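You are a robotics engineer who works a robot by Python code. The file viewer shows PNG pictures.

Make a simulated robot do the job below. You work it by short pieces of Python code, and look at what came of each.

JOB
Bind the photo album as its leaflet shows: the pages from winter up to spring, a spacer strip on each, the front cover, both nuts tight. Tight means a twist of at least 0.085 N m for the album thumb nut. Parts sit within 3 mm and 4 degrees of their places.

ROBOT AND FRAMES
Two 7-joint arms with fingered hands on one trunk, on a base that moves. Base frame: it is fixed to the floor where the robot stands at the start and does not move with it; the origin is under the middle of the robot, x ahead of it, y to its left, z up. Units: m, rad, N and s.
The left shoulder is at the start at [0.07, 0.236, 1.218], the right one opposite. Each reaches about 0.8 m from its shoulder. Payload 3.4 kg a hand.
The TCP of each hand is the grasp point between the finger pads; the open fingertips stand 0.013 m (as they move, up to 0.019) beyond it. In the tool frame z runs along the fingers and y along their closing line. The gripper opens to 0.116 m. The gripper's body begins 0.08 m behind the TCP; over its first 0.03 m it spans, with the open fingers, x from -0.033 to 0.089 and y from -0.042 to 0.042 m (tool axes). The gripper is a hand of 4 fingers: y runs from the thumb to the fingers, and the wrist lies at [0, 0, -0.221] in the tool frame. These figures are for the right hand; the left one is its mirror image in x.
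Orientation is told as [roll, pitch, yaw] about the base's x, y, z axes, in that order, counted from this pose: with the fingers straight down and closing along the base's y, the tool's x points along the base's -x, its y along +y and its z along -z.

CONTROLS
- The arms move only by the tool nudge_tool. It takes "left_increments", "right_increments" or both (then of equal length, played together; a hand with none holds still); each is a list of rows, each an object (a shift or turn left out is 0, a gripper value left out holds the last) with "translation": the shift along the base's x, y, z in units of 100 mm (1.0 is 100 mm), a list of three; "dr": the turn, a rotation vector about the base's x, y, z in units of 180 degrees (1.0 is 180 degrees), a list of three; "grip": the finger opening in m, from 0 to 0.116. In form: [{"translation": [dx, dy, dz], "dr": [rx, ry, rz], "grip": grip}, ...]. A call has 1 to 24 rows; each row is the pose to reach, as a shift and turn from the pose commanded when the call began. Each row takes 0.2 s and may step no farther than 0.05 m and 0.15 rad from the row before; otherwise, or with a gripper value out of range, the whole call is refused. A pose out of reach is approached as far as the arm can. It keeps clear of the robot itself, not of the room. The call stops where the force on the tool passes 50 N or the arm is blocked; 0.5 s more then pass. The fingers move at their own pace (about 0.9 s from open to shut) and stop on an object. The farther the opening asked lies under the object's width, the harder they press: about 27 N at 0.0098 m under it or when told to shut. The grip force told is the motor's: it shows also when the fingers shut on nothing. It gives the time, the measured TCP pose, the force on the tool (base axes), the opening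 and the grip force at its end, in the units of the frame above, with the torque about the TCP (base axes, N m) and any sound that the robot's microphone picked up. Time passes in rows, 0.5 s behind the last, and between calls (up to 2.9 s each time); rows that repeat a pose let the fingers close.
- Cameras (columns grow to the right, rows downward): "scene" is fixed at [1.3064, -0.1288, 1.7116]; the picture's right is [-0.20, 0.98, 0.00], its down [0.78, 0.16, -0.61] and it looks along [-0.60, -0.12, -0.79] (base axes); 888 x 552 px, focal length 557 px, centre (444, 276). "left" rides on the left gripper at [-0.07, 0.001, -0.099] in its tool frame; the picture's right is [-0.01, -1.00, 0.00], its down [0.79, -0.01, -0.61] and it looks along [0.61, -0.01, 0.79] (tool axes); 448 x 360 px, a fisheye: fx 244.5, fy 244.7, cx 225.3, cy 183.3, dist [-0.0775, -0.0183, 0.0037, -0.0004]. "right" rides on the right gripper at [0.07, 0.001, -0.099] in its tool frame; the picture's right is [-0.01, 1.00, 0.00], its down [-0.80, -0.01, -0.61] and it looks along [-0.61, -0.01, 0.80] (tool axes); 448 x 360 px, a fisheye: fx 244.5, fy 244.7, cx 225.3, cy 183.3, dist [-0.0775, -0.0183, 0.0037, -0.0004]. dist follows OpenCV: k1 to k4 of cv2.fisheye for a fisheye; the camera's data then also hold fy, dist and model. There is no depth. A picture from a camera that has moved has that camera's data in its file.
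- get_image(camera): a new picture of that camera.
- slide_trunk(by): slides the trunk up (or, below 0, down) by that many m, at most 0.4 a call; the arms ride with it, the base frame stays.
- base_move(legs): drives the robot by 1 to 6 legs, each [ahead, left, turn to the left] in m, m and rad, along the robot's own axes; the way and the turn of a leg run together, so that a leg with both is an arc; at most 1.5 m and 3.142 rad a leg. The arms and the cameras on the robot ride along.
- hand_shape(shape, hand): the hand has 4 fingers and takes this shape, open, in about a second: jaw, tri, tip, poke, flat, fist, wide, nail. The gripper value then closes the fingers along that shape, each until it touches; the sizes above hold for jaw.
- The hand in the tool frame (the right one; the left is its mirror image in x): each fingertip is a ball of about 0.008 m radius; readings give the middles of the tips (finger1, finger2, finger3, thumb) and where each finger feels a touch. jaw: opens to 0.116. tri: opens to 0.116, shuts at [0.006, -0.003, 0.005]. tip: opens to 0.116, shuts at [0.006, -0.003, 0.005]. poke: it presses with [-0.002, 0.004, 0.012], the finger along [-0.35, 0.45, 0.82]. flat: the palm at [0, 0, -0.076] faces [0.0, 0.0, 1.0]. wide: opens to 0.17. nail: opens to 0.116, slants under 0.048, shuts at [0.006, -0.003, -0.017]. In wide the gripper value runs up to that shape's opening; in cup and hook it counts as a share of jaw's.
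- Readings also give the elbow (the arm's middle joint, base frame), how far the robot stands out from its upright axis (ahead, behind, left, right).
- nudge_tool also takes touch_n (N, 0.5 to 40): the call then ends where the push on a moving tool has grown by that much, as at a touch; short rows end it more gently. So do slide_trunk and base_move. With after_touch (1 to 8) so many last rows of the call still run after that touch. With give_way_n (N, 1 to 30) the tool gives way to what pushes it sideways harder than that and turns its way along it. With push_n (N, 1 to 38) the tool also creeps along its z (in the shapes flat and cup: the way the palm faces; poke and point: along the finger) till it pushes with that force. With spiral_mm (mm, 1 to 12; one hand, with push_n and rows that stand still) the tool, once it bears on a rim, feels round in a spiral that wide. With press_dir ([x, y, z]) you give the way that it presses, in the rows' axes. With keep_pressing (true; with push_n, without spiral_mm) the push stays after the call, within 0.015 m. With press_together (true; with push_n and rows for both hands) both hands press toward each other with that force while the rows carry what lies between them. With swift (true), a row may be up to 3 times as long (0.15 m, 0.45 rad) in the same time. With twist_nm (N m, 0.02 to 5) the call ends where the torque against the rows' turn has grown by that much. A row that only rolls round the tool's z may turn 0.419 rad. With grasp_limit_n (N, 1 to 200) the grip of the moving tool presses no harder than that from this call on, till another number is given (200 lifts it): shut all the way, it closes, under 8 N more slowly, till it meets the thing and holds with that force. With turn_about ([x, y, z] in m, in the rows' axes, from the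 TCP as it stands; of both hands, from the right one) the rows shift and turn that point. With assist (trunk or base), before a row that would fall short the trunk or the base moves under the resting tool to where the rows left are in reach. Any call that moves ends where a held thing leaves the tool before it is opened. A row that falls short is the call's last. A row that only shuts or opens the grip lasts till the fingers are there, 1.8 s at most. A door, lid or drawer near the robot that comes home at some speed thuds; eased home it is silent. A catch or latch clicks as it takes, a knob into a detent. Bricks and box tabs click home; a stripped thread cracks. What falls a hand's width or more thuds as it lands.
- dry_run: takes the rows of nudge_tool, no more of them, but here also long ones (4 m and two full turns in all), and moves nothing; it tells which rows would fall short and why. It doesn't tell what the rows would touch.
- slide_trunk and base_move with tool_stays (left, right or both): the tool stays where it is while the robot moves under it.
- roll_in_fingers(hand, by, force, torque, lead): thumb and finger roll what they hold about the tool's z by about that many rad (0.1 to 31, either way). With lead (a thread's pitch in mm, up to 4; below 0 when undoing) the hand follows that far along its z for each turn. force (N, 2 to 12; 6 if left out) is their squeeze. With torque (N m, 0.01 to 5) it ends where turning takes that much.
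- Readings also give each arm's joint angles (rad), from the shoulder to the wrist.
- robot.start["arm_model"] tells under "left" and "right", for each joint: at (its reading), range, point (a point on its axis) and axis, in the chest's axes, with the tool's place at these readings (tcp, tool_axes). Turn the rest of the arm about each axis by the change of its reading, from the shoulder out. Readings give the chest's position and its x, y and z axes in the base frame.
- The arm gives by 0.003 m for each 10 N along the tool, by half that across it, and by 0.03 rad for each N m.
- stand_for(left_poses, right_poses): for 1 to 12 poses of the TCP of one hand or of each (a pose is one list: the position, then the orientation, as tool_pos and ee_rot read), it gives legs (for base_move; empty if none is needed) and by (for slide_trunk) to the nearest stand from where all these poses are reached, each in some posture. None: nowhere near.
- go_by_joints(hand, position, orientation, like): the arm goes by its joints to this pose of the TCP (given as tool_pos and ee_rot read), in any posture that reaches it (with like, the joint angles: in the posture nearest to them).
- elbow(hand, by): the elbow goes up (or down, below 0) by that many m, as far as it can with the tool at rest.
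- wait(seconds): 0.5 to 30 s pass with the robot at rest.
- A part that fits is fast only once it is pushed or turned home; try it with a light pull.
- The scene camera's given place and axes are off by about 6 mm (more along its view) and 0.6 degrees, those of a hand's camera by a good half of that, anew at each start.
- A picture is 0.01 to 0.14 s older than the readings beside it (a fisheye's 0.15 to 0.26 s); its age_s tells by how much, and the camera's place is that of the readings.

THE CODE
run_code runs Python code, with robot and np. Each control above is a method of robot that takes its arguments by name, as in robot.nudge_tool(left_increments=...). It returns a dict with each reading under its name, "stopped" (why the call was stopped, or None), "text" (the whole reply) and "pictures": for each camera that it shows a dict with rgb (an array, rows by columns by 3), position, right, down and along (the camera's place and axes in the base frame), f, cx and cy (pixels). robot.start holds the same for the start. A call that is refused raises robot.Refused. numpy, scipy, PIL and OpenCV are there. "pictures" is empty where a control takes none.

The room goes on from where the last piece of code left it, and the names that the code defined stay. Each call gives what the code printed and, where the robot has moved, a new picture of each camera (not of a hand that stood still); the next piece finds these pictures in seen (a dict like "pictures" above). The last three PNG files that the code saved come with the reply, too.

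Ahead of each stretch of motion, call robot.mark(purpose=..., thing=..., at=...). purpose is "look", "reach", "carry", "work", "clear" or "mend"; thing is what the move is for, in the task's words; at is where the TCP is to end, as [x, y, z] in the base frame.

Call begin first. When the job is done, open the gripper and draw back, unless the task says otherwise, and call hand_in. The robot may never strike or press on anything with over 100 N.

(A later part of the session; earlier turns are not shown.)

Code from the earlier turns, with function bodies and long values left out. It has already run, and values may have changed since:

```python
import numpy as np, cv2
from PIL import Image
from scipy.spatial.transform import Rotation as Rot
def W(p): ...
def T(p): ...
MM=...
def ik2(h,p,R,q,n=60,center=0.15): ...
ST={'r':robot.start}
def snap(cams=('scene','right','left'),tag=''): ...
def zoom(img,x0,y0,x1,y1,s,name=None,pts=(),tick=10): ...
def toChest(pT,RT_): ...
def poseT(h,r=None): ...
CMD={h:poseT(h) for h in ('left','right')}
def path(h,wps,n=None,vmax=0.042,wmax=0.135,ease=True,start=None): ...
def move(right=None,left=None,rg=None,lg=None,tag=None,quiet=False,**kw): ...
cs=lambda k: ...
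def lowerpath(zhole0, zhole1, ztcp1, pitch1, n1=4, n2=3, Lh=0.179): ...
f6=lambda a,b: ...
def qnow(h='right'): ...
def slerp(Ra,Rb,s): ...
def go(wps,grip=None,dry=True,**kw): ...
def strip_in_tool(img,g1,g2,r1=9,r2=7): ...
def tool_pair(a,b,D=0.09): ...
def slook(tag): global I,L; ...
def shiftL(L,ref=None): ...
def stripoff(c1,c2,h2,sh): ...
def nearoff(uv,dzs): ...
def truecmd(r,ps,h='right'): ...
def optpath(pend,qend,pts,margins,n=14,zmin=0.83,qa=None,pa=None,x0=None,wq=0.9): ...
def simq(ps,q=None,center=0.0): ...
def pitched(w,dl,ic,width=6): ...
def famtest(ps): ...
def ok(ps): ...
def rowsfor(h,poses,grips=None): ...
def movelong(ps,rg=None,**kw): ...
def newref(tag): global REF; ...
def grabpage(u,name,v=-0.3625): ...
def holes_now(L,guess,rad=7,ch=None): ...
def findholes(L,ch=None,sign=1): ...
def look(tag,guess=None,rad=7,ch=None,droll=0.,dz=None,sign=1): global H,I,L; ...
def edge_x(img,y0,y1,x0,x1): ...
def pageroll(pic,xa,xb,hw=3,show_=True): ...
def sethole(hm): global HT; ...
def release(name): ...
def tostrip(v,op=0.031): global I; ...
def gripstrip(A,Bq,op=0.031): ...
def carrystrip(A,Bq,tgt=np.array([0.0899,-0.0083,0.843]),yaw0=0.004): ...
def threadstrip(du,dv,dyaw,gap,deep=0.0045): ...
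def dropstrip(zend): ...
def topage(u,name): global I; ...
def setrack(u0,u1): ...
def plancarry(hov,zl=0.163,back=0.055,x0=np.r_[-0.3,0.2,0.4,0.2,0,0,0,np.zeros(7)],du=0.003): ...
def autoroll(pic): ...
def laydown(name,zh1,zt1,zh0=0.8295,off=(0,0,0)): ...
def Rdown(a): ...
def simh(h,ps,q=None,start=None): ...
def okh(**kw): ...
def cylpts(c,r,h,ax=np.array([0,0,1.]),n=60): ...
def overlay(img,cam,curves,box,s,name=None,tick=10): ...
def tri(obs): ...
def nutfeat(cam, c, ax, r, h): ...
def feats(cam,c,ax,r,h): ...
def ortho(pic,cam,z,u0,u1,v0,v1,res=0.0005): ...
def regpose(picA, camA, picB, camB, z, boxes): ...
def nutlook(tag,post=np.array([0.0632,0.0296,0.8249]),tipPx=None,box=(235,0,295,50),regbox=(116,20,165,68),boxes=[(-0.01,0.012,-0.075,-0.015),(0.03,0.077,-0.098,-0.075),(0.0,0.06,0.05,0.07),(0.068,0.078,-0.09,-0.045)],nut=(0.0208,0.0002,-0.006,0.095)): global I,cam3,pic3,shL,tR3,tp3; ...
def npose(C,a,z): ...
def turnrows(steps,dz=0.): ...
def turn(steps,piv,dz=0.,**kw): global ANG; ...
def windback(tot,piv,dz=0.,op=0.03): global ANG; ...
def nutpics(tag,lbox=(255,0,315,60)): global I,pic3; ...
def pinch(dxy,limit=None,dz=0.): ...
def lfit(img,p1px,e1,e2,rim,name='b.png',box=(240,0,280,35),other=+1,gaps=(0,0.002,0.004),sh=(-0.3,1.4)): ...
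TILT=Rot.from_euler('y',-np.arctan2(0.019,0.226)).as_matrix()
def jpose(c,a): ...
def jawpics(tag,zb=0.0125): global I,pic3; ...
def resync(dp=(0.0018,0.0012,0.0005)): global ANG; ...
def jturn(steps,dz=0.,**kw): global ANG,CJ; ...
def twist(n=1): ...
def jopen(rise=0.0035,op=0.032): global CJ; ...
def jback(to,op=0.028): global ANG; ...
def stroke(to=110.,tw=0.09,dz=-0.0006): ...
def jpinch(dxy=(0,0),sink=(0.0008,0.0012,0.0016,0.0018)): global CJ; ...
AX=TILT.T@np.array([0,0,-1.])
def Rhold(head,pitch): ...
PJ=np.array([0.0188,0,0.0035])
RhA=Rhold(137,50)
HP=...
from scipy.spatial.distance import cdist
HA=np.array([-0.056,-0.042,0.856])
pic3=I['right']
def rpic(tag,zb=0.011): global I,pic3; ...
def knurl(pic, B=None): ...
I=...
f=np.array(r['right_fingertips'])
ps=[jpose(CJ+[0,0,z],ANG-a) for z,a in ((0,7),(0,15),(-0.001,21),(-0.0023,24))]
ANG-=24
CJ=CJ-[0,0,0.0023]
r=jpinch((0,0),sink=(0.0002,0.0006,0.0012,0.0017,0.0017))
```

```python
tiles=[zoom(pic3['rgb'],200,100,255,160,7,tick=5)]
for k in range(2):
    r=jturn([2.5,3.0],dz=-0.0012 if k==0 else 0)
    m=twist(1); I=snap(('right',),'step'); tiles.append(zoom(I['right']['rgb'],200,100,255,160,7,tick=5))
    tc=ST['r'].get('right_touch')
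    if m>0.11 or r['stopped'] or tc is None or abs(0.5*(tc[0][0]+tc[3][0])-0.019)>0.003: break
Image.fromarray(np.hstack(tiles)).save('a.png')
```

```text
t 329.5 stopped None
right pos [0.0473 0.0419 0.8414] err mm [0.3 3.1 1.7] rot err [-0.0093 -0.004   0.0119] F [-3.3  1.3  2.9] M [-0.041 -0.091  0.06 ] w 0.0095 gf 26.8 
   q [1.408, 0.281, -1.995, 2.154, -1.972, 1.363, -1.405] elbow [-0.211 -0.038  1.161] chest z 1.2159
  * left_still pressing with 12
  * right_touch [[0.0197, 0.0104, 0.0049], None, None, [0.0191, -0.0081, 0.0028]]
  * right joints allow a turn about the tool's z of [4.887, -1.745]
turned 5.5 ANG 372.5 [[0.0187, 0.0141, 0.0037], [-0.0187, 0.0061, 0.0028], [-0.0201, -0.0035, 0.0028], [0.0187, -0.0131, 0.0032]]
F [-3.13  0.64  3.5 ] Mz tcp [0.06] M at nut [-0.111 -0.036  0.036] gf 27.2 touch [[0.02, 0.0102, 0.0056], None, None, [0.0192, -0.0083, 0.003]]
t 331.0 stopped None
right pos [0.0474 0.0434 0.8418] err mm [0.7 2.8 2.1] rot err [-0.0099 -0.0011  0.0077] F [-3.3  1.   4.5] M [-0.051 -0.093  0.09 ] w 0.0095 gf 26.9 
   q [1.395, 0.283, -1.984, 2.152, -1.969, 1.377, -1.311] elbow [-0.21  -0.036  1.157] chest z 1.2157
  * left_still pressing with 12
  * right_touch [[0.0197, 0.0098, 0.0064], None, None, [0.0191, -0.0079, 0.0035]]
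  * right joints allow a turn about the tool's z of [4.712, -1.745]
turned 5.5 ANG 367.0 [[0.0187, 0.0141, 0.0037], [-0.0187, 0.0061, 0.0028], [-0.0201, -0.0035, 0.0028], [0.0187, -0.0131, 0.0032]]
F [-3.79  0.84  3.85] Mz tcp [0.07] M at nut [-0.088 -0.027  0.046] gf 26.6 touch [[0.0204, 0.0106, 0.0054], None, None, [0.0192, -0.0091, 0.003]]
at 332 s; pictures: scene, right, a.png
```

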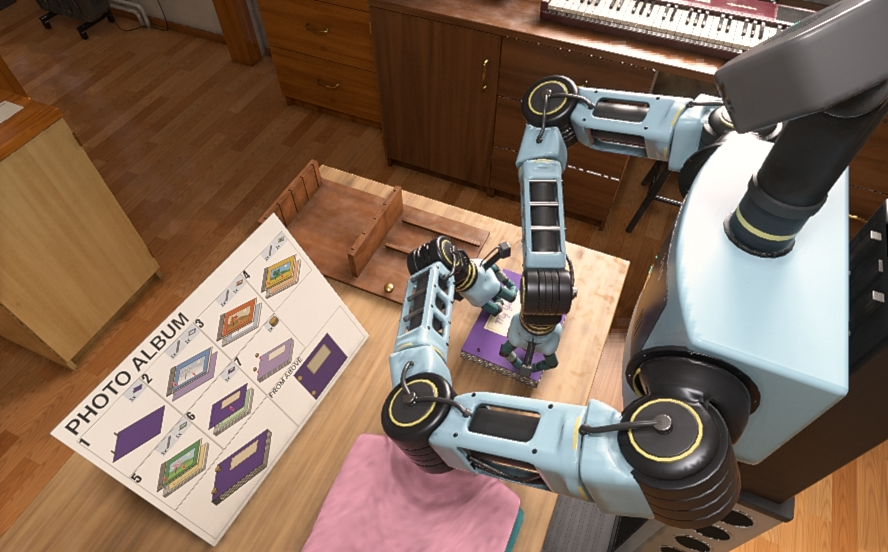

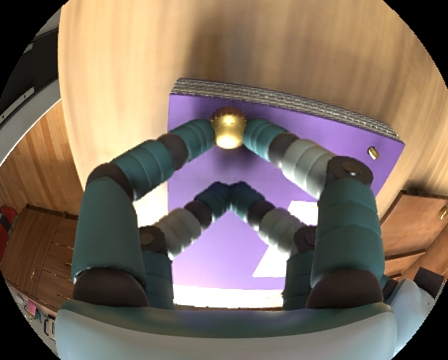

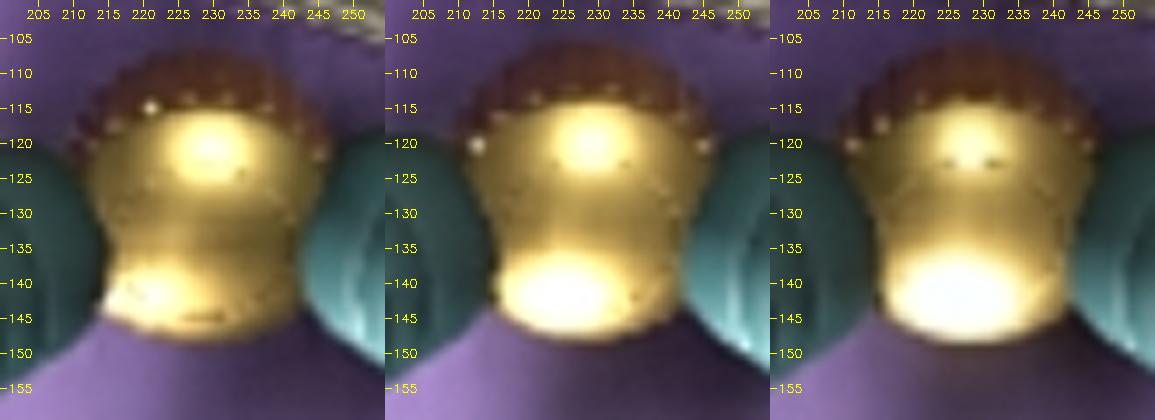

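```python
tiles=[]
for k in range(2):
    r=jturn([4]+[8]*6+[4],twist_nm=0.11,dz=0)
    if r is None: break
    st=r['stopped']
    m=twist(1); I=snap(('right',),'step'); tiles.append(zoom(I['right']['rgb'],200,100,255,160,8,tick=5))
    tc=ST['r'].get('right_touch')
    if m>0.1 or st or tc is None or abs(0.5*(tc[0][0]+tc[3][0])-0.019)>0.0025: break
Image.fromarray(np.hstack(tiles)).save('a.png')
```

```text
t 334.1 stopped stopped in row 8 (right hand): the torque grew by the amount asked; the commanded pose is now the measured one
right pos [0.0539 0.0585 0.842 ] err mm [0.9 1.7 2.3] rot err [-0.0059  0.0081  0.0461] F [-0.8  1.3  1.1] M [-0.091  0.041  0.12 ] w 0.0102 gf 26.7 
   q [1.251, 0.325, -1.873, 2.14, -1.977, 1.456, -0.442] elbow [-0.221 -0.022  1.124] chest z 1.2166
  * left_still pressing with 12
  * right_touch [[0.0199, 0.0084, 0.0049], None, None, [0.0187, -0.0086, 0.0025]]
  * right joints allow a turn about the tool's z of [3.84, -2.618]
  * stopped in row 8 (right hand) the torque grew by the amount asked; the commanded pose is now the measured one
t 334.1 stopped stopped in row 8 (right hand): the torque grew by the amount asked; the commanded pose is now the measured one
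right pos [0.0539 0.0585 0.842 ] err mm [1.6 2.3 2.3] rot err [-0.0061  0.008   0.    ] F [-0.8  1.3  1.1] M [-0.091  0.041  0.12 ] w 0.0102 gf 26.7 
   q [1.251, 0.325, -1.873, 2.14, -1.977, 1.456, -0.442] elbow [-0.221 -0.022  1.124] chest z 1.2166
  * left_still pressing with 12
  * right_touch [[0.0199, 0.0084, 0.0049], None, None, [0.0187, -0.0086, 0.0025]]
  * right joints allow a turn about the tool's z of [3.84, -2.618]
  * stopped in row 8 (right hand) the torque grew by the amount asked; the commanded pose is now the measured one
turned 53.4 ANG 313.6 [[0.0187, 0.0141, 0.0037], [-0.0187, 0.0061, 0.0028], [-0.0201, -0.0035, 0.0028], [0.0184, -0.0125, 0.003]]
F [0.3  0.04 0.79] Mz tcp [0.13] M at nut [-0.014  0.027  0.126] gf 27.0 touch [[0.0176, 0.0091, 0.0043], None, None, [0.0177, -0.0089, 0.0036]]
at 335 s; pictures: scene, right, a.png
```

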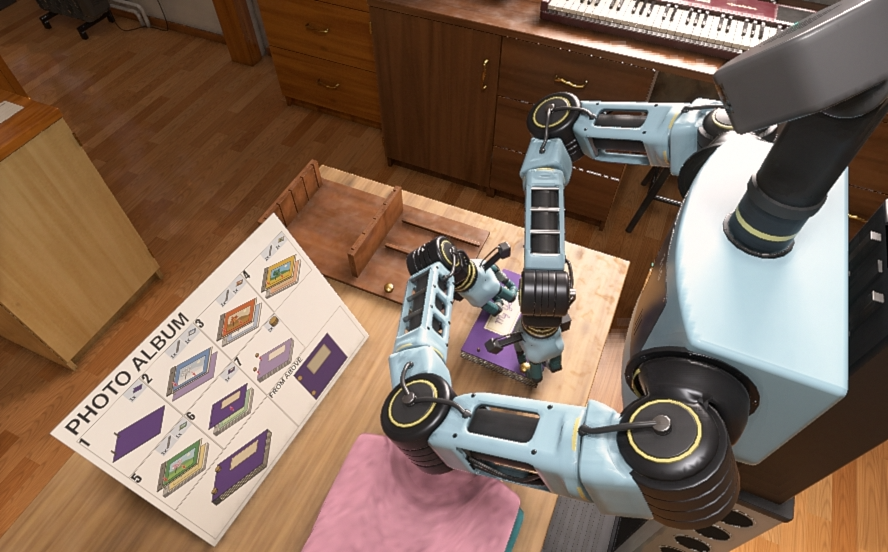

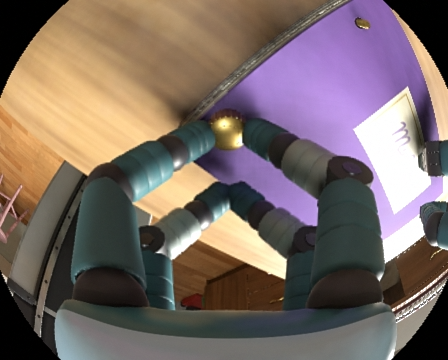

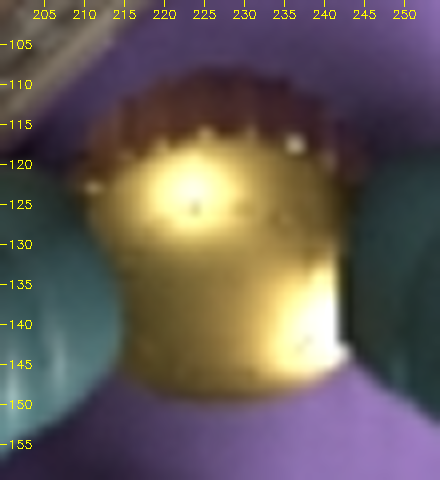

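```python
tiles=[zoom(I['right']['rgb'],200,100,255,160,10,tick=5)]
r=jturn([2.0]); m=twist(2)
I=snap(('right',),'step'); tiles.append(zoom(I['right']['rgb'],200,100,255,160,10,tick=5))
Image.fromarray(np.hstack(tiles)).save('a.png')
```

```text
t 335.1 stopped None
right pos [0.0559 0.0593 0.8406] err mm [3.2 2.7 0.9] rot err [-0.008   0.0062  0.0019] F [ 0.9 -3.5  0.6] M [-0.059 -0.013  0.21 ] w 0.0101 gf 27.3 
   q [1.246, 0.325, -1.871, 2.143, -1.983, 1.459, -0.407] elbow [-0.222 -0.025  1.123] chest z 1.2166
  * left_still pressing with 12
  * right_touch [[0.0181, 0.0098, 0.0039], None, None, [0.0182, -0.0091, 0.0026]]
  * right joints allow a turn about the tool's z of [3.84, -2.618]
turned 2.0 ANG 311.6 [[0.0187, 0.0141, 0.0037], [-0.0187, 0.0061, 0.0028], [-0.0201, -0.0035, 0.0028], [0.0184, -0.0125, 0.003]]
F [-0.27 -1.63  0.56] Mz tcp [0.21 0.19] M at nut [-0.046  0.032  0.224] gf 27.3 touch [[0.0175, 0.0094, 0.0041], None, None, [0.018, -0.0095, 0.0028]]
at 336 s; pictures: scene, a.png
```

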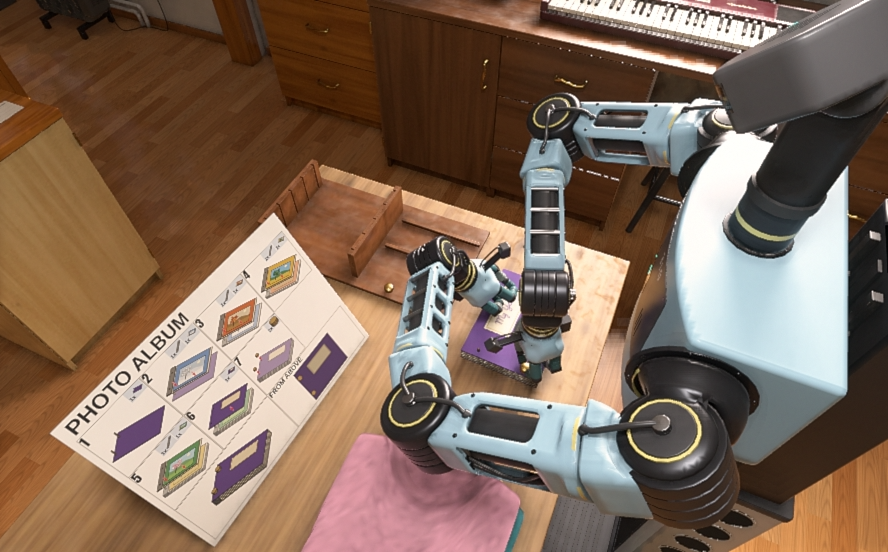

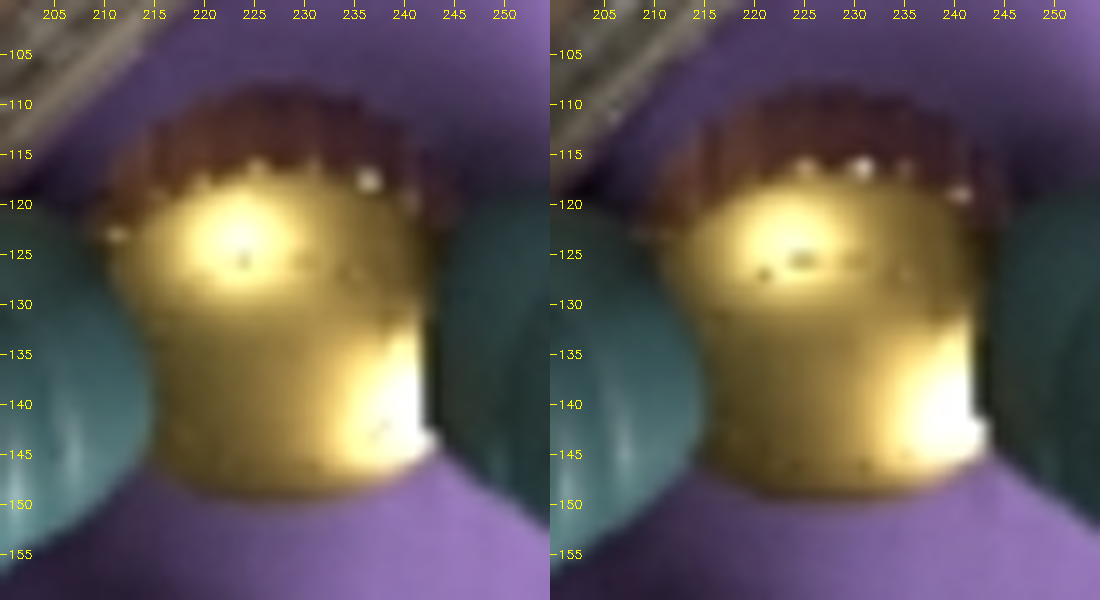

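```python
CMD['left']=(np.r_[HA[:2],0.846],RhA)
RhB=Rhold(203,46); HB=np.array([-0.045,0.052,0.856]); RL0=Rhold(170,48)
rs=[jpose(CJ+[0,0,z],ANG+a) for z,a in ((0.0002,2.5),(0.0006,2.5),(0.002,2.5),(0.005,2.5),(0.015,2.5),(0.028,2),(0.038,1),(0.044,0),(0.047,-2),(0.049,-4),(0.05,-6),(0.05,-8))]
ls=[CMD['left']]*2+path('left',[((-0.05,-0.055,0.866),RhA),((-0.02,-0.09,0.882),RhA),((0.08,-0.125,0.892),slerp(RhA,RL0,0.3)),((0.19,-0.075,0.892),RL0)],n=10)
def gap(ls,rs): return [round(float(cdist(a[0]+(HP*[-1,1,1])@a[1].T,b[0]+HP@b[1].T).min()),3) for a,b in zip(ls,rs)]
t=okh(left=ls,right=rs); print(t,gap(ls,rs),max(np.linalg.norm(a[0]-b[0]) for a,b in zip(ls,ls[1:])))
if t=='ok' and min(gap(ls,rs))>0.012:
    robot.mark(purpose='clear',thing='thumb nut',at=W(rs[-1][0]).tolist())
    r=move(right=rs,left=ls,rg=[0.032]*12); ANG-=8; CJ=CJ+[0,0,0.05]
    I=snap(('right','left','scene'),'nut2done'); zoom(I['right']['rgb'],120,30,420,230,5,'a.png')
```

```text
ok [0.027, 0.027, 0.028, 0.052, 0.054, 0.07, 0.076, 0.073, 0.074, 0.083, 0.098, 0.107] 0.03453938610228531
t 339.5 stopped None
right pos [0.0592 0.0604 0.8913] err mm [4.4 2.2 1.6] rot err [-0.0029  0.0029 -0.011 ] F [-0.7 -0.7  0.3] M [-0.004  0.02   0.   ] w 0.034 gf 0.0 
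   q [1.299, 0.346, -1.751, 2.225, -1.859, 1.541, -0.239] elbow [-0.227 -0.027  1.141] chest z 1.2161
left pos [ 0.1915 -0.0747  0.894 ] err mm [1.5 0.3 2. ] rot err [-0.0042  0.0017 -0.0014] F [ 0.4 -1.  -0.8] M [0.005 0.022 0.   ] w 0.0 gf 27.2 
   q [0.983, 1.133, -1.419, 2.002, -1.279, 0.913, -2.731] elbow [0.549 0.105 1.142] chest z 1.2161
  * left joints allow a turn about the tool's z of [0.175, -6.109]
  * right joints allow a turn about the tool's z of [3.491, -2.793]
at 339 s; pictures: scene, right, left, a.png
```

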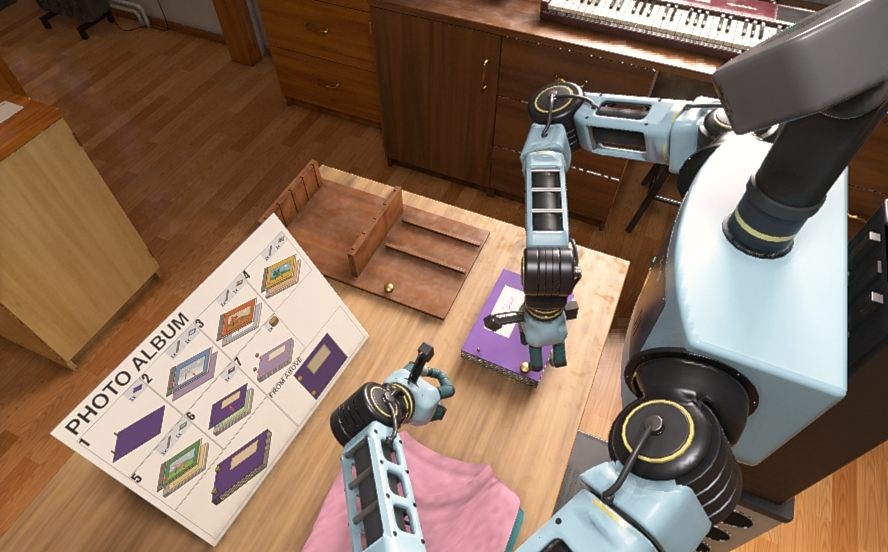

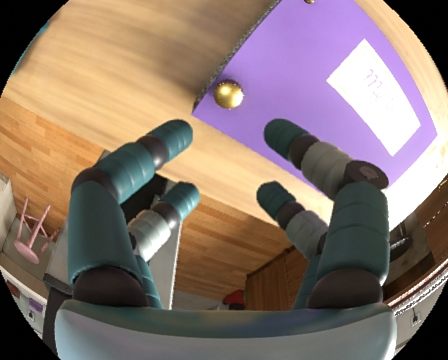

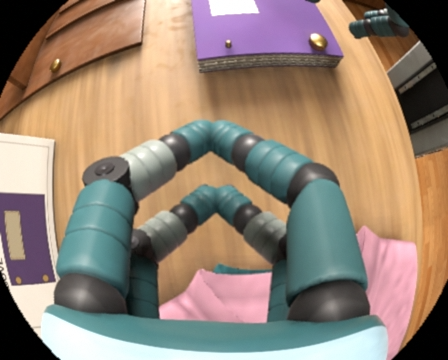

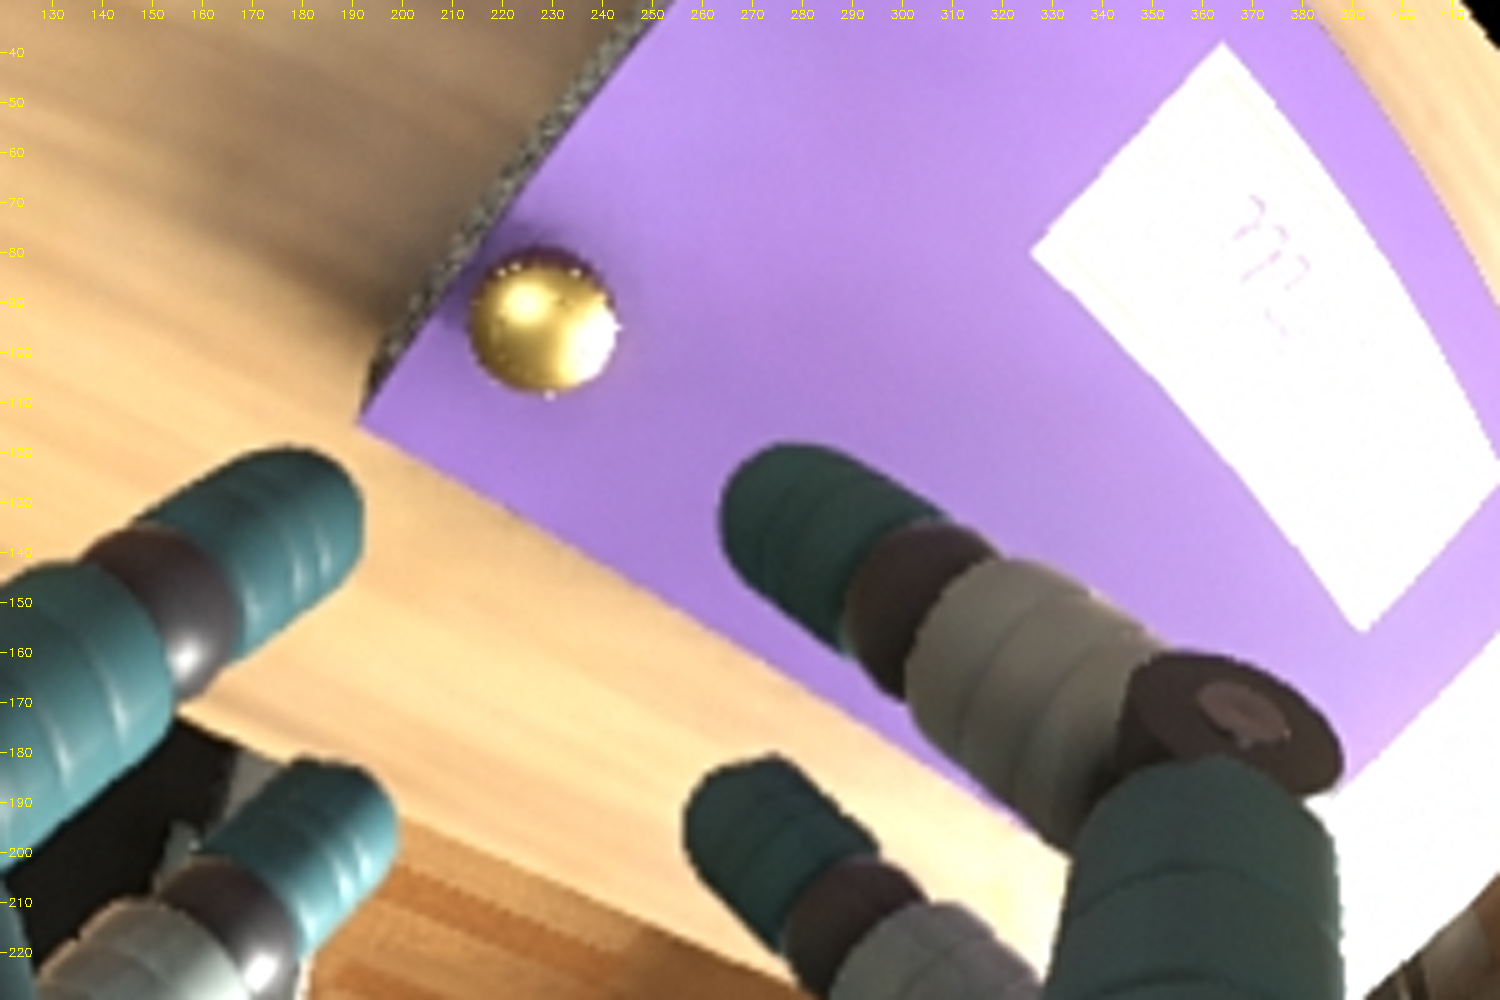

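```python
import inspect
I=snap(tag='pre_nut2')
Image.fromarray(I['scene']['rgb']).save('a.png')
zoom(I['left']['rgb'],0,0,448,360,2,'b.png',tick=20)
zoom(I['right']['rgb'],0,0,448,360,2,'c.png',tick=20)
print(CMD, ANG, CJ)
print(poseT('right'),poseT('left'))
print(TILT, AX, PJ)
print(ST['r']['text'])
```

```text
{'left': (array([ 0.19 , -0.075,  0.892]), array([[ 0.7319, -0.1736, -0.659 ],
       [-0.129 , -0.9848,  0.1162],
       [-0.6691,  0.    , -0.7431]])), 'right': (array([0.0548, 0.0582, 0.8897]), array([[ 0.5521, -0.8325, -0.0464],
       [-0.8296, -0.554 ,  0.0697],
       [-0.0838,  0.    , -0.9965]]))} 303.64209369728417 [0.065  0.0429 0.8846]
(array([0.0592, 0.0604, 0.8913]), array([[ 0.5427, -0.8385, -0.0485],
       [-0.8358, -0.5448,  0.0674],
       [-0.0829,  0.004 , -0.9965]])) (array([ 0.1915, -0.0747,  0.894 ]), array([[ 0.7305, -0.175 , -0.6601],
       [-0.1329, -0.9846,  0.114 ],
       [-0.6698,  0.0045, -0.7425]]))
[[ 0.9965 -0.     -0.0838]
 [ 0.      1.     -0.    ]
 [ 0.0838  0.      0.9965]] [-0.0838  0.     -0.9965] [0.0188 0.     0.0035]
time: 339.5
left_tool_pos: [0.9039, -0.23, 0.894]
left_ee_rot: [0.006, -0.734, 2.74]
left_ft_force: [0.2, -1.1, -0.8]
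left_wrist_torque: [0.01, 0.02, 0.0]
left_width: 0.0
left_gripper_force: 27.2
left_shape: jaw
left_fingertips: [[-0.0191, 0.0063, 0.0049], [0.0185, 0.0055, 0.0037], [0.0187, -0.0039, 0.005], [-0.019, -0.0027, 0.0041]]
left_joint angles: [0.983, 1.133, -1.419, 2.002, -1.279, 0.913, -2.731]
left_elbow: [1.2918, -0.1327, 1.1416]
right_tool_pos: [0.8045, -0.0691, 0.8913]
right_ee_rot: [0.004, -0.083, 1.925]
right_ft_force: [-0.8, -0.5, 0.3]
right_wrist_torque: [0.0, 0.02, 0.0]
right_width: 0.034
right_gripper_force: 0.0
right_shape: jaw
right_fingertips: [[0.0188, 0.0246, 0.004], [-0.0196, 0.0235, 0.004], [-0.019, -0.0227, 0.0036], [0.0183, -0.0239, 0.0037]]
right_joint angles: [1.299, 0.346, -1.751, 2.225, -1.859, 1.541, -0.239]
right_elbow: [0.5056, -0.0917, 1.1407]
left joints allow a turn about the tool's z of: [0.175, -6.109]
right joints allow a turn about the tool's z of: [3.491, -2.793]
trunk travel left (down, up): [-0.723, 0.217]
robot x, y, heading: [0.8719, 0.1572, -1.797]
stands out: [0.449, 0.263, 0.54, 0.365]
chest position: [0.8746, 0.1553, 1.2161]
chest axes: [[-0.2199, -0.9755, -0.0023], [0.9755, -0.2199, -0.0009], [0.0004, -0.0024, 1.0]]
at 339 s; pictures: a.png, b.png, c.png
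```

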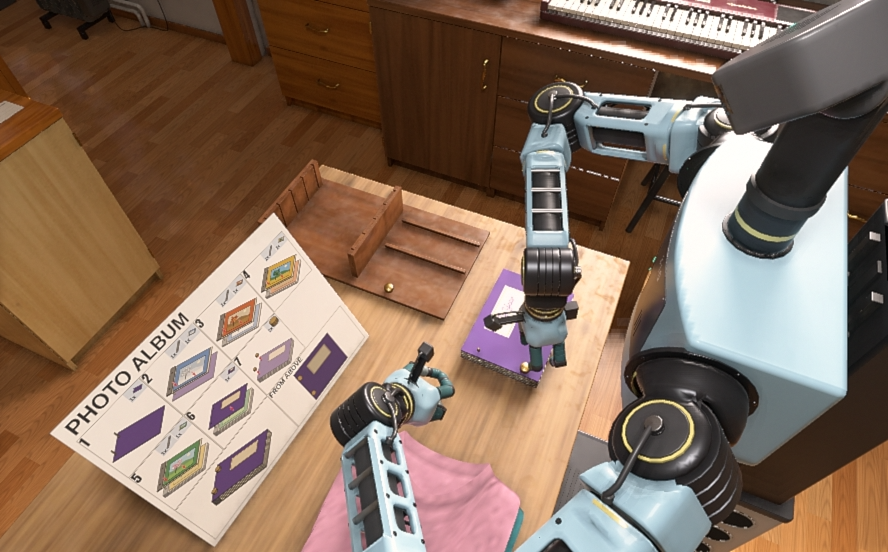

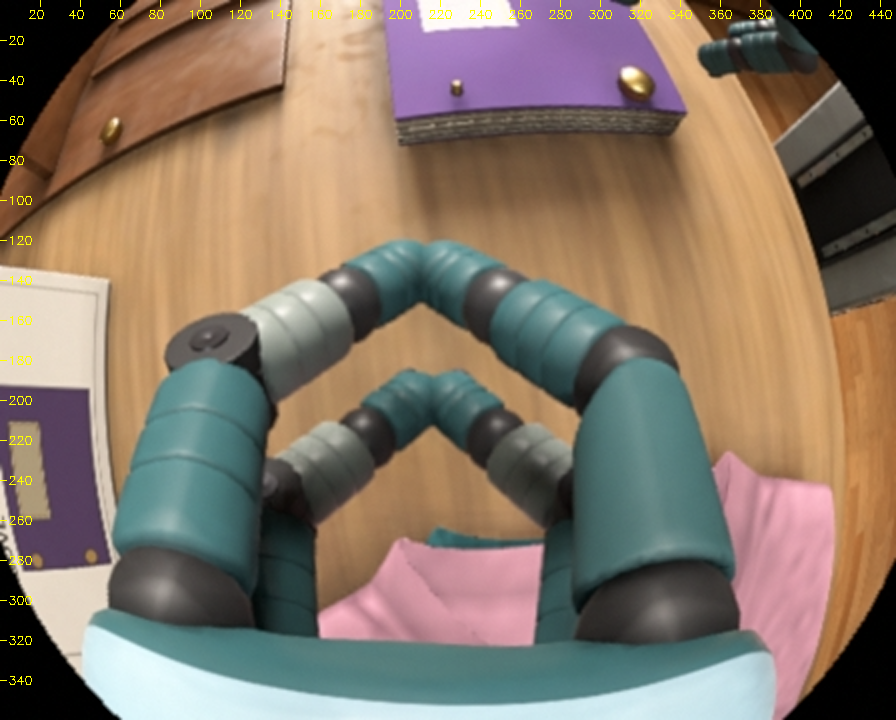

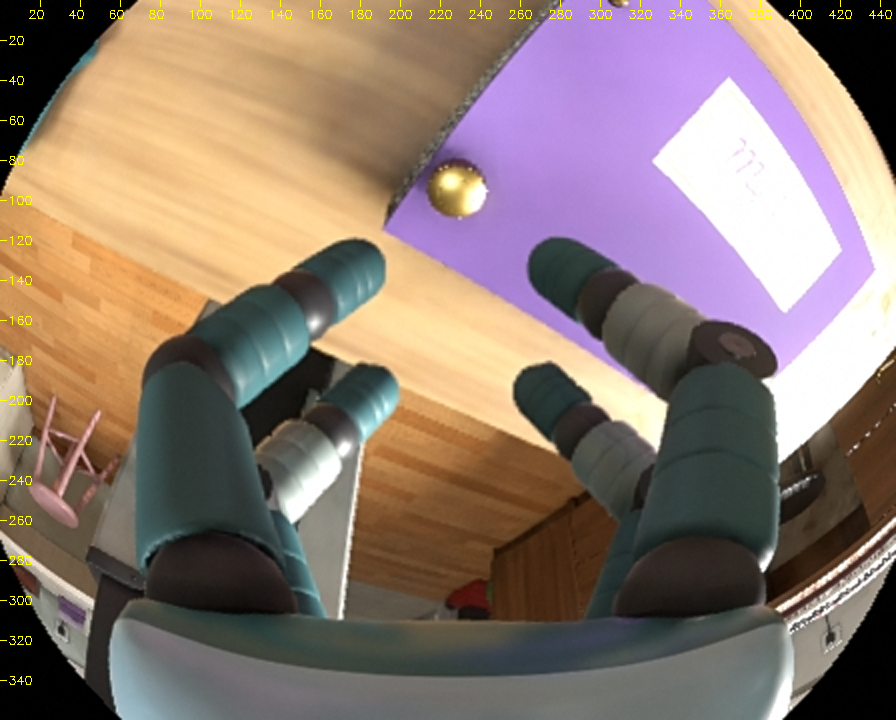

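```python
N2=np.array([-0.002,-0.270])
A0=290.
hov=np.r_[N2,0.845]
rs=path('right',[jpose([0.045,-0.08,0.90],300),jpose([0.005,-0.23,0.885],293),jpose(hov,A0)],n=16)
ls=path('left',[((0.195,-0.03,0.897),Rhold(180,48)),((0.15,0.045,0.903),Rhold(193,47)),((0.03,0.056,0.895),Rhold(201,46)),((-0.035,0.053,0.875),RhB),(HB,RhB)],n=16)
print(okh(right=rs,left=ls)); print(gap(ls,rs))
print(simh('right',rs)[[0,5,10,-1]].round(2)); print(simh('left',ls)[[0,4,8,12,-1]].round(2))
for p,R in ls: print(p.round(3), ((HP*[-1,1,1])@R.T+p)[:,2].min().round(3))
P1=np.array([0.0605,-0.045,0.836])
print([ (a,gap([(np.array(HB)-[0,0,0.01],RhB)],[jpose(P1,a)])[0]) for a in range(100,430,20)])
print(HP.min(0),HP.max(0),len(HP))
```

```text
left hand would fall short: row 6, 7, 8, 9, 10, 11, 12, 13, 14, 15, 16 (row 6: joint 4 at its end (1 is at the shoulder); short by 0.02 m and 0.052 rad; the last pose is in reach with the trunk moved by 0.2 m; with assist the robot looks for a place from which the rows are in reach)
left fingertips at the last pose, as now bent (base frame): [[0.686, -0.062, 0.866], [0.714, -0.056, 0.84], [0.712, -0.047, 0.84], [0.685, -0.053, 0.867]]
right fingertips at the last pose, as now bent (base frame): [[0.65, -0.38, 0.846], [0.648, -0.342, 0.85], [0.693, -0.337, 0.849], [0.699, -0.374, 0.846]]
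[0.096, 0.072, 0.053, 0.052, 0.059, 0.07, 0.075, 0.081, 0.088, 0.102, 0.122, 0.144, 0.167, 0.188, 0.205, 0.211]
[[ 1.31  0.39 -1.74  2.2  -1.84  1.52 -0.31  0.  ]
 [ 1.37  0.46 -1.66  1.92 -1.73  1.51 -0.62  0.  ]
 [ 1.38  0.41 -1.63  1.5  -1.68  1.49 -0.91  0.  ]
 [ 1.31  0.2  -1.63  0.94 -1.68  1.41 -1.17  0.  ]]
[[ 0.97  1.17 -1.43  2.06 -1.31  0.87 -2.67  0.  ]
 [ 0.86  1.4  -1.54  2.49 -1.88  0.58 -2.03  0.  ]
 [ 0.65  1.06 -1.53  2.49 -2.69  0.82 -1.22  0.05]
 [ 0.55  0.58 -1.53  2.38 -2.84  1.1  -1.04  0.03]
 [ 0.81  0.39 -1.79  2.19 -2.84  1.04 -0.73  0.04]]
[ 0.193 -0.063  0.893] 0.867
[ 0.195 -0.044  0.896] 0.87
[ 0.194 -0.022  0.898] 0.872
[0.187 0.    0.9  ] 0.874
[0.176 0.021 0.901] 0.875
[0.16  0.039 0.903] 0.876
[0.139 0.047 0.903] 0.877
[0.115 0.051 0.902] 0.876
[0.092 0.053 0.901] 0.874
[0.068 0.055 0.899] 0.872
[0.044 0.056 0.897] 0.87
[0.021 0.056 0.894] 0.867
[-0.003  0.055  0.889] 0.862
[-0.025  0.054  0.881] 0.854
[-0.042  0.052  0.865] 0.838
[-0.045  0.052  0.856] 0.829
[(100, 0.031), (120, 0.008), (140, 0.029), (160, 0.04), (180, 0.035), (200, 0.024), (220, 0.025), (240, 0.031), (260, 0.028), (280, 0.019), (300, 0.028), (320, 0.023), (340, 0.026), (360, 0.028), (380, 0.021), (400, 0.025), (420, 0.027)]
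[-0.03  -0.062 -0.22 ] [0.089 0.062 0.008] 22
at 339 s; pictures: scene
```

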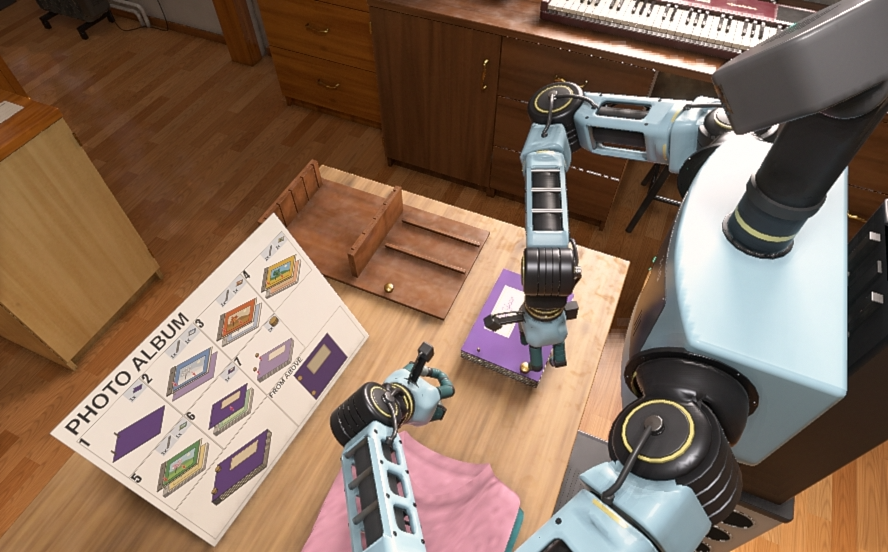

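```python
print(HP.round(3)); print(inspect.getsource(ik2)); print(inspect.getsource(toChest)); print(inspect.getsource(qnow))
print([j['range'] for j in robot.start['arm_model']['left']['joints']] if 'joints' in robot.start['arm_model']['left'] else robot.start['arm_model']['left'])
print(T(np.array(ST['r']['chest position'])))
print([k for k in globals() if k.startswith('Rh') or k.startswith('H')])
```

```text
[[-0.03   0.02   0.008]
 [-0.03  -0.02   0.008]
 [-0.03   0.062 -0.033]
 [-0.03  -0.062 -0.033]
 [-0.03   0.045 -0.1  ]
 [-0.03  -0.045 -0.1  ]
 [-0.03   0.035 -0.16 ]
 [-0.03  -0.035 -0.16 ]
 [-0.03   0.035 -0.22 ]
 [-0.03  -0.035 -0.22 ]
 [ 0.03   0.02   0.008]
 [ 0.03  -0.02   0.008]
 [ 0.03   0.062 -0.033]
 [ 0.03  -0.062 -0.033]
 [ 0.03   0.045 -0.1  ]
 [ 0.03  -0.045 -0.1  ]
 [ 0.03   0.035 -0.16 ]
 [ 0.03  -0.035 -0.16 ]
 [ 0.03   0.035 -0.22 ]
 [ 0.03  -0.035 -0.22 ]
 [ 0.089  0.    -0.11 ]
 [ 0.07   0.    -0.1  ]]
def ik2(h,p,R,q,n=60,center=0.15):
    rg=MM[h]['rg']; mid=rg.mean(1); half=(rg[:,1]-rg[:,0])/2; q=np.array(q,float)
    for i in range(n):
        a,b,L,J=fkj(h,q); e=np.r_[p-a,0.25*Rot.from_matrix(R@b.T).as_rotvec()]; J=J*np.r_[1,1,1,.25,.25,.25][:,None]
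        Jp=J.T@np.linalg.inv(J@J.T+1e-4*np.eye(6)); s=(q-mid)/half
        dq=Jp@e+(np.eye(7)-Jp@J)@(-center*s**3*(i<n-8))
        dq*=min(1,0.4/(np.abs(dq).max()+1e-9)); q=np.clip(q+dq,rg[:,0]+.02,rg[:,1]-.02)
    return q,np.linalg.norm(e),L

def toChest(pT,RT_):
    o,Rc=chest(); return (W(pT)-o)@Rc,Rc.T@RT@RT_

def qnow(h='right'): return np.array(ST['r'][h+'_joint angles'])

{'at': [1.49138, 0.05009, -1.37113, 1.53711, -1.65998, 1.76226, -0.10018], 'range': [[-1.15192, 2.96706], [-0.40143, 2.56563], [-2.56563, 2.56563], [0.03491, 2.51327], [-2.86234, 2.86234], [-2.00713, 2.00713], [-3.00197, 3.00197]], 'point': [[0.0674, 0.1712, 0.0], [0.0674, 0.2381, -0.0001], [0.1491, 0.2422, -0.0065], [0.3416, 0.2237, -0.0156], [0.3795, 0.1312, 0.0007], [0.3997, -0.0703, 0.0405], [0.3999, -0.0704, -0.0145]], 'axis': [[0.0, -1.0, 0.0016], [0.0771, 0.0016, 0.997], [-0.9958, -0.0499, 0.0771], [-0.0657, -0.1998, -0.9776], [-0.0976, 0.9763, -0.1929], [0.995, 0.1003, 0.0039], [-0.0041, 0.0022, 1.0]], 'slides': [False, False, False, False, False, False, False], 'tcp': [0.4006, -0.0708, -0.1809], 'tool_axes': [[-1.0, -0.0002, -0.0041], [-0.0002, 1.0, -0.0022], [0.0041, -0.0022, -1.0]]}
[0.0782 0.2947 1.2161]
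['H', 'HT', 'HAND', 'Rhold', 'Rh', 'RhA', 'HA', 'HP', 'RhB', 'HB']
at 339 s; pictures: none, as the robot has not moved
```

```python
def dense(shut=False):
    prof=[(0.008,0.012 if shut else 0.030),(-0.033,0.055 if shut else 0.064),(-0.06,0.055 if shut else 0.06),(-0.1,0.045),(-0.16,0.037),(-0.25,0.037)]
    pts=[]
    zs=np.linspace(0.008,-0.25,27); ys=np.interp(-zs,[-a for a,b in prof],[b for a,b in prof])
    for z,y in zip(zs,ys):
        for x in (-0.031,0,0.031):
            for yy in (-y,-y/2,0,y/2,y):
                if abs(x)>0 or abs(yy)==y: pts.append((x,yy,z))
    for x in (0.045,0.06,0.075,0.089):
        for yy in(-0.014,0.014):
            for z in(-0.095,-0.12): pts.append((x,yy,z))
    return np.array(pts)
DR=dense(); DL=dense(True)*[-1,1,1]
from scipy.spatial import cKDTree
SW=np.vstack([jpose(P1+[0,0,dz],a)[0]+DR@jpose(P1,a)[1].T for a in range(110,421,10) for dz in (0,0.02)]); KT=cKDTree(SW)
def Rroll(h,p,ro): return Rhold(h,p)@Rot.from_euler('z',ro,degrees=True).as_matrix()
def clr(p,R): return KT.query(np.array(p)+DL@R.T)[0].min()
print('B',clr(np.array(HB)-[0,0,.01],RhB),'A',HA,RhA)
rg=MM['left']['rg']; res=[]
for h in (175,185,195,205):
  for pt in (30,38,46,54):
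    for ro in (-60,-40,-20,0,20,40,60):
      R=Rroll(h,pt,ro)
      for u in (-0.06,-0.04,-0.02):
        tips=np.array([[-.019,.006,.005],[.019,.006,.005],[.019,-.004,.005],[-.019,-.003,.005]])@R.T
        lo=tips[tips[:,2].argmin()]; p=np.array([u,0.055,0.8265+0.008])-lo
        zmin=((DL[DL[:,2]<-0.02]@R.T)+p)[:,2].min()
        c=clr(p,R)
        if c<0.012 or zmin<0.832: continue
        ps=path('left',[(p,R)],n=4); q=simh('left',ps)[-1]
        m=np.minimum(q[:7]-rg[:,0],rg[:,1]-q[:7]).min()
        res.append((h,pt,ro,u,round(c,3),round(m,2),round(q[7],3),round(zmin,3),q[:7].round(2)))
for r_ in sorted(res,key=lambda x:-min(x[5]/10,x[4]))[:25]: print(r_)
```

```text
B 0.0012968958451323568 A [-0.056 -0.042  0.856] [[ 0.5602 -0.682  -0.4701]
 [-0.5224 -0.7314  0.4384]
 [-0.6428  0.     -0.766 ]]
(195, 54, 60, -0.06, np.float64(0.018), np.float64(0.14), np.float64(0.0), np.float64(0.833), array([ 0.85,  0.23, -1.76,  2.06, -2.72,  1.1 , -1.96]))
(205, 30, 0, -0.06, np.float64(0.017), np.float64(0.02), np.float64(0.031), np.float64(0.837), array([-0.56,  0.1 , -0.82,  2.1 , -2.84,  0.7 , -2.2 ]))
(205, 38, 0, -0.06, np.float64(0.017), np.float64(0.02), np.float64(0.106), np.float64(0.842), array([ 0.06,  0.35, -1.29,  2.15, -2.84,  0.94, -1.32]))
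(205, 46, 0, -0.06, np.float64(0.015), np.float64(0.02), np.float64(0.057), np.float64(0.845), array([ 0.73,  0.28, -1.76,  2.1 , -2.84,  1.1 , -0.73]))
(205, 54, -20, -0.06, np.float64(0.012), np.float64(0.02), np.float64(0.008), np.float64(0.842), array([ 0.64,  0.22, -1.61,  2.05, -2.84,  1.25, -0.58]))
(205, 54, 0, -0.06, np.float64(0.017), np.float64(0.02), np.float64(0.008), np.float64(0.849), array([ 0.68,  0.2 , -1.66,  2.05, -2.84,  1.24, -0.86]))
(205, 54, 40, -0.06, np.float64(0.018), np.float64(0.02), np.float64(0.001), np.float64(0.836), array([ 0.77,  0.19, -1.73,  2.05, -2.84,  1.22, -1.47]))
(205, 54, 60, -0.06, np.float64(0.028), np.float64(0.02), np.float64(0.001), np.float64(0.833), array([ 0.81,  0.18, -1.78,  2.05, -2.84,  1.21, -1.76]))
(205, 54, 60, -0.04, np.float64(0.018), np.float64(0.02), np.float64(0.006), np.float64(0.833), array([ 0.81,  0.25, -1.79,  2.12, -2.84,  1.21, -1.76]))
at 339 s; pictures: none, as the robot has not moved
```

```python
SW2=np.vstack([jpose([0.0645,0.044,0.836+dz],a)[0]+DR@jpose(P1,a)[1].T for a in range(110,421,10) for dz in (0,0.02)])
print('A clearance (worked)',cKDTree(SW2).query(np.array(HA)-[0,0,.01]+DL@RhA.T)[0].min())
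NUT2=np.array([0.0645,0.044,0.834])
res=[]; q0=qnow('left')
for h in (180,190,200,210,220,230):
  for pt in (22,30,38,46,56,66):
    for ro in (-30,0,30,60):
      R=Rroll(h,pt,ro)
      for u in (-0.085,-0.06,-0.03,0.0,0.025):
        tips=np.array([[-.019,.006,.005],[.019,.006,.005],[.019,-.004,.005],[-.019,-.003,.005]])@R.T
        lo=tips[tips[:,2].argmin()]; p=np.array([u,0.055,0.8265+0.008])-lo
        B_=(DL[DL[:,2]<-0.02]@R.T)+p; zmin=B_[:,2].min()
        c=clr(p,R)
        if c<0.010 or zmin<0.83 or np.linalg.norm(DL@R.T+p-NUT2,axis=1).min()<0.018: continue
        q,e,L=ik2('left',*toChest(p,R),q0,n=60,center=0.15)
        m=np.minimum(q-rg[:,0],rg[:,1]-q).min()
        if e<0.002: res.append((h,pt,ro,u,float(round(c,3)),float(round(m,2)),float(round(zmin,3)),q.round(2)))
print(len(res))
for r_ in sorted(res,key=lambda x:-min(x[5]/10,x[4]))[:30]: print(r_)
```

```text
A clearance (worked) 0.012368058207696571
107
(200, 66, 60, -0.06, 0.034, 0.35, 0.843, array([ 1.27, -0.05, -1.97,  1.94, -2.35,  1.1 , -1.61]))
(180, 66, 60, -0.085, 0.034, 0.33, 0.843, array([ 1.31, -0.08, -1.96,  1.84, -2.15,  0.94, -2.08]))
(200, 66, -30, -0.085, 0.032, 0.34, 0.847, array([ 1.17, -0.06, -1.86,  1.82, -2.34,  1.14, -0.2 ]))
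(190, 56, 60, -0.085, 0.031, 0.33, 0.834, array([ 1.13,  0.06, -1.92,  1.95, -2.53,  0.96, -1.84]))
(200, 66, 0, -0.085, 0.033, 0.31, 0.854, array([ 1.18, -0.09, -1.88,  1.83, -2.34,  1.15, -0.69]))
(190, 66, 60, -0.085, 0.045, 0.3, 0.843, array([ 1.28, -0.1 , -1.95,  1.85, -2.25,  1.01, -1.85]))
(190, 66, 60, -0.06, 0.03, 0.39, 0.843, array([ 1.29, -0.01, -1.96,  1.95, -2.29,  1.02, -1.83]))
(200, 66, 30, -0.085, 0.032, 0.3, 0.847, array([ 1.22, -0.1 , -1.91,  1.83, -2.33,  1.12, -1.18]))
(210, 66, 60, -0.06, 0.037, 0.3, 0.843, array([ 1.28, -0.1 , -1.98,  1.93, -2.39,  1.17, -1.4 ]))
(190, 66, 30, -0.085, 0.029, 0.33, 0.847, array([ 1.21, -0.07, -1.89,  1.83, -2.26,  1.06, -1.41]))
(210, 66, -30, -0.085, 0.032, 0.29, 0.847, array([ 1.2 , -0.11, -1.9 ,  1.83, -2.37,  1.19,  0.04]))
(180, 66, 30, -0.085, 0.028, 0.35, 0.847, array([ 1.22, -0.05, -1.88,  1.81, -2.16,  1.01, -1.64]))
(200, 66, 60, -0.085, 0.052, 0.27, 0.843, array([ 1.27, -0.13, -1.96,  1.85, -2.32,  1.09, -1.63]))
(220, 66, 0, -0.06, 0.027, 0.29, 0.854, array([ 1.25, -0.11, -1.95,  1.9 , -2.41,  1.26, -0.21]))
(210, 66, 0, -0.085, 0.039, 0.26, 0.854, array([ 1.21, -0.14, -1.91,  1.82, -2.37,  1.19, -0.45]))
(190, 66, -30, -0.085, 0.026, 0.37, 0.847, array([ 1.15, -0.03, -1.83,  1.81, -2.28,  1.1 , -0.45]))
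(210, 66, 30, -0.085, 0.038, 0.25, 0.847, array([ 1.23, -0.15, -1.93,  1.82, -2.36,  1.18, -0.96]))
(190, 66, 0, -0.085, 0.024, 0.35, 0.854, array([ 1.16, -0.06, -1.86,  1.82, -2.28,  1.1 , -0.92]))
(220, 66, -30, -0.085, 0.032, 0.24, 0.847, array([ 1.24, -0.16, -1.93,  1.82, -2.38,  1.24,  0.27]))
(220, 66, 60, -0.06, 0.04, 0.24, 0.843, array([ 1.3 , -0.16, -2.  ,  1.91, -2.39,  1.23, -1.19]))
(200, 56, 30, -0.085, 0.023, 0.23, 0.84, array([ 1.05,  0.05, -1.87,  1.94, -2.63,  1.09, -1.18]))
(200, 56, 60, -0.085, 0.039, 0.23, 0.834, array([ 1.13,  0.01, -1.95,  1.96, -2.63,  1.07, -1.59]))
(230, 56, 0, -0.06, 0.03, 0.23, 0.85, array([ 1.27, -0.17, -2.06,  1.96, -2.63,  1.35,  0.15]))
(180, 66, 60, -0.06, 0.022, 0.41, 0.843, array([ 1.32,  0.01, -1.97,  1.93, -2.19,  0.94, -2.06]))
(210, 66, 0, -0.06, 0.022, 0.35, 0.854, array([ 1.21, -0.05, -1.92,  1.92, -2.41,  1.21, -0.44]))
(210, 66, 60, -0.085, 0.054, 0.22, 0.843, array([ 1.27, -0.18, -1.97,  1.83, -2.35,  1.16, -1.42]))
(230, 56, 30, -0.06, 0.022, 0.23, 0.84, array([ 1.28, -0.17, -2.07,  1.96, -2.63,  1.35, -0.37]))
(230, 66, 0, -0.06, 0.029, 0.22, 0.854, array([ 1.29, -0.18, -1.98,  1.88, -2.38,  1.3 ,  0.  ]))
(210, 66, 30, -0.06, 0.021, 0.34, 0.847, array([ 1.24, -0.06, -1.94,  1.92, -2.4 ,  1.19, -0.94]))
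(220, 66, 30, -0.06, 0.021, 0.28, 0.847, array([ 1.27, -0.12, -1.96,  1.9 , -2.4 ,  1.24, -0.72]))
at 339 s; pictures: none, as the robot has not moved
```

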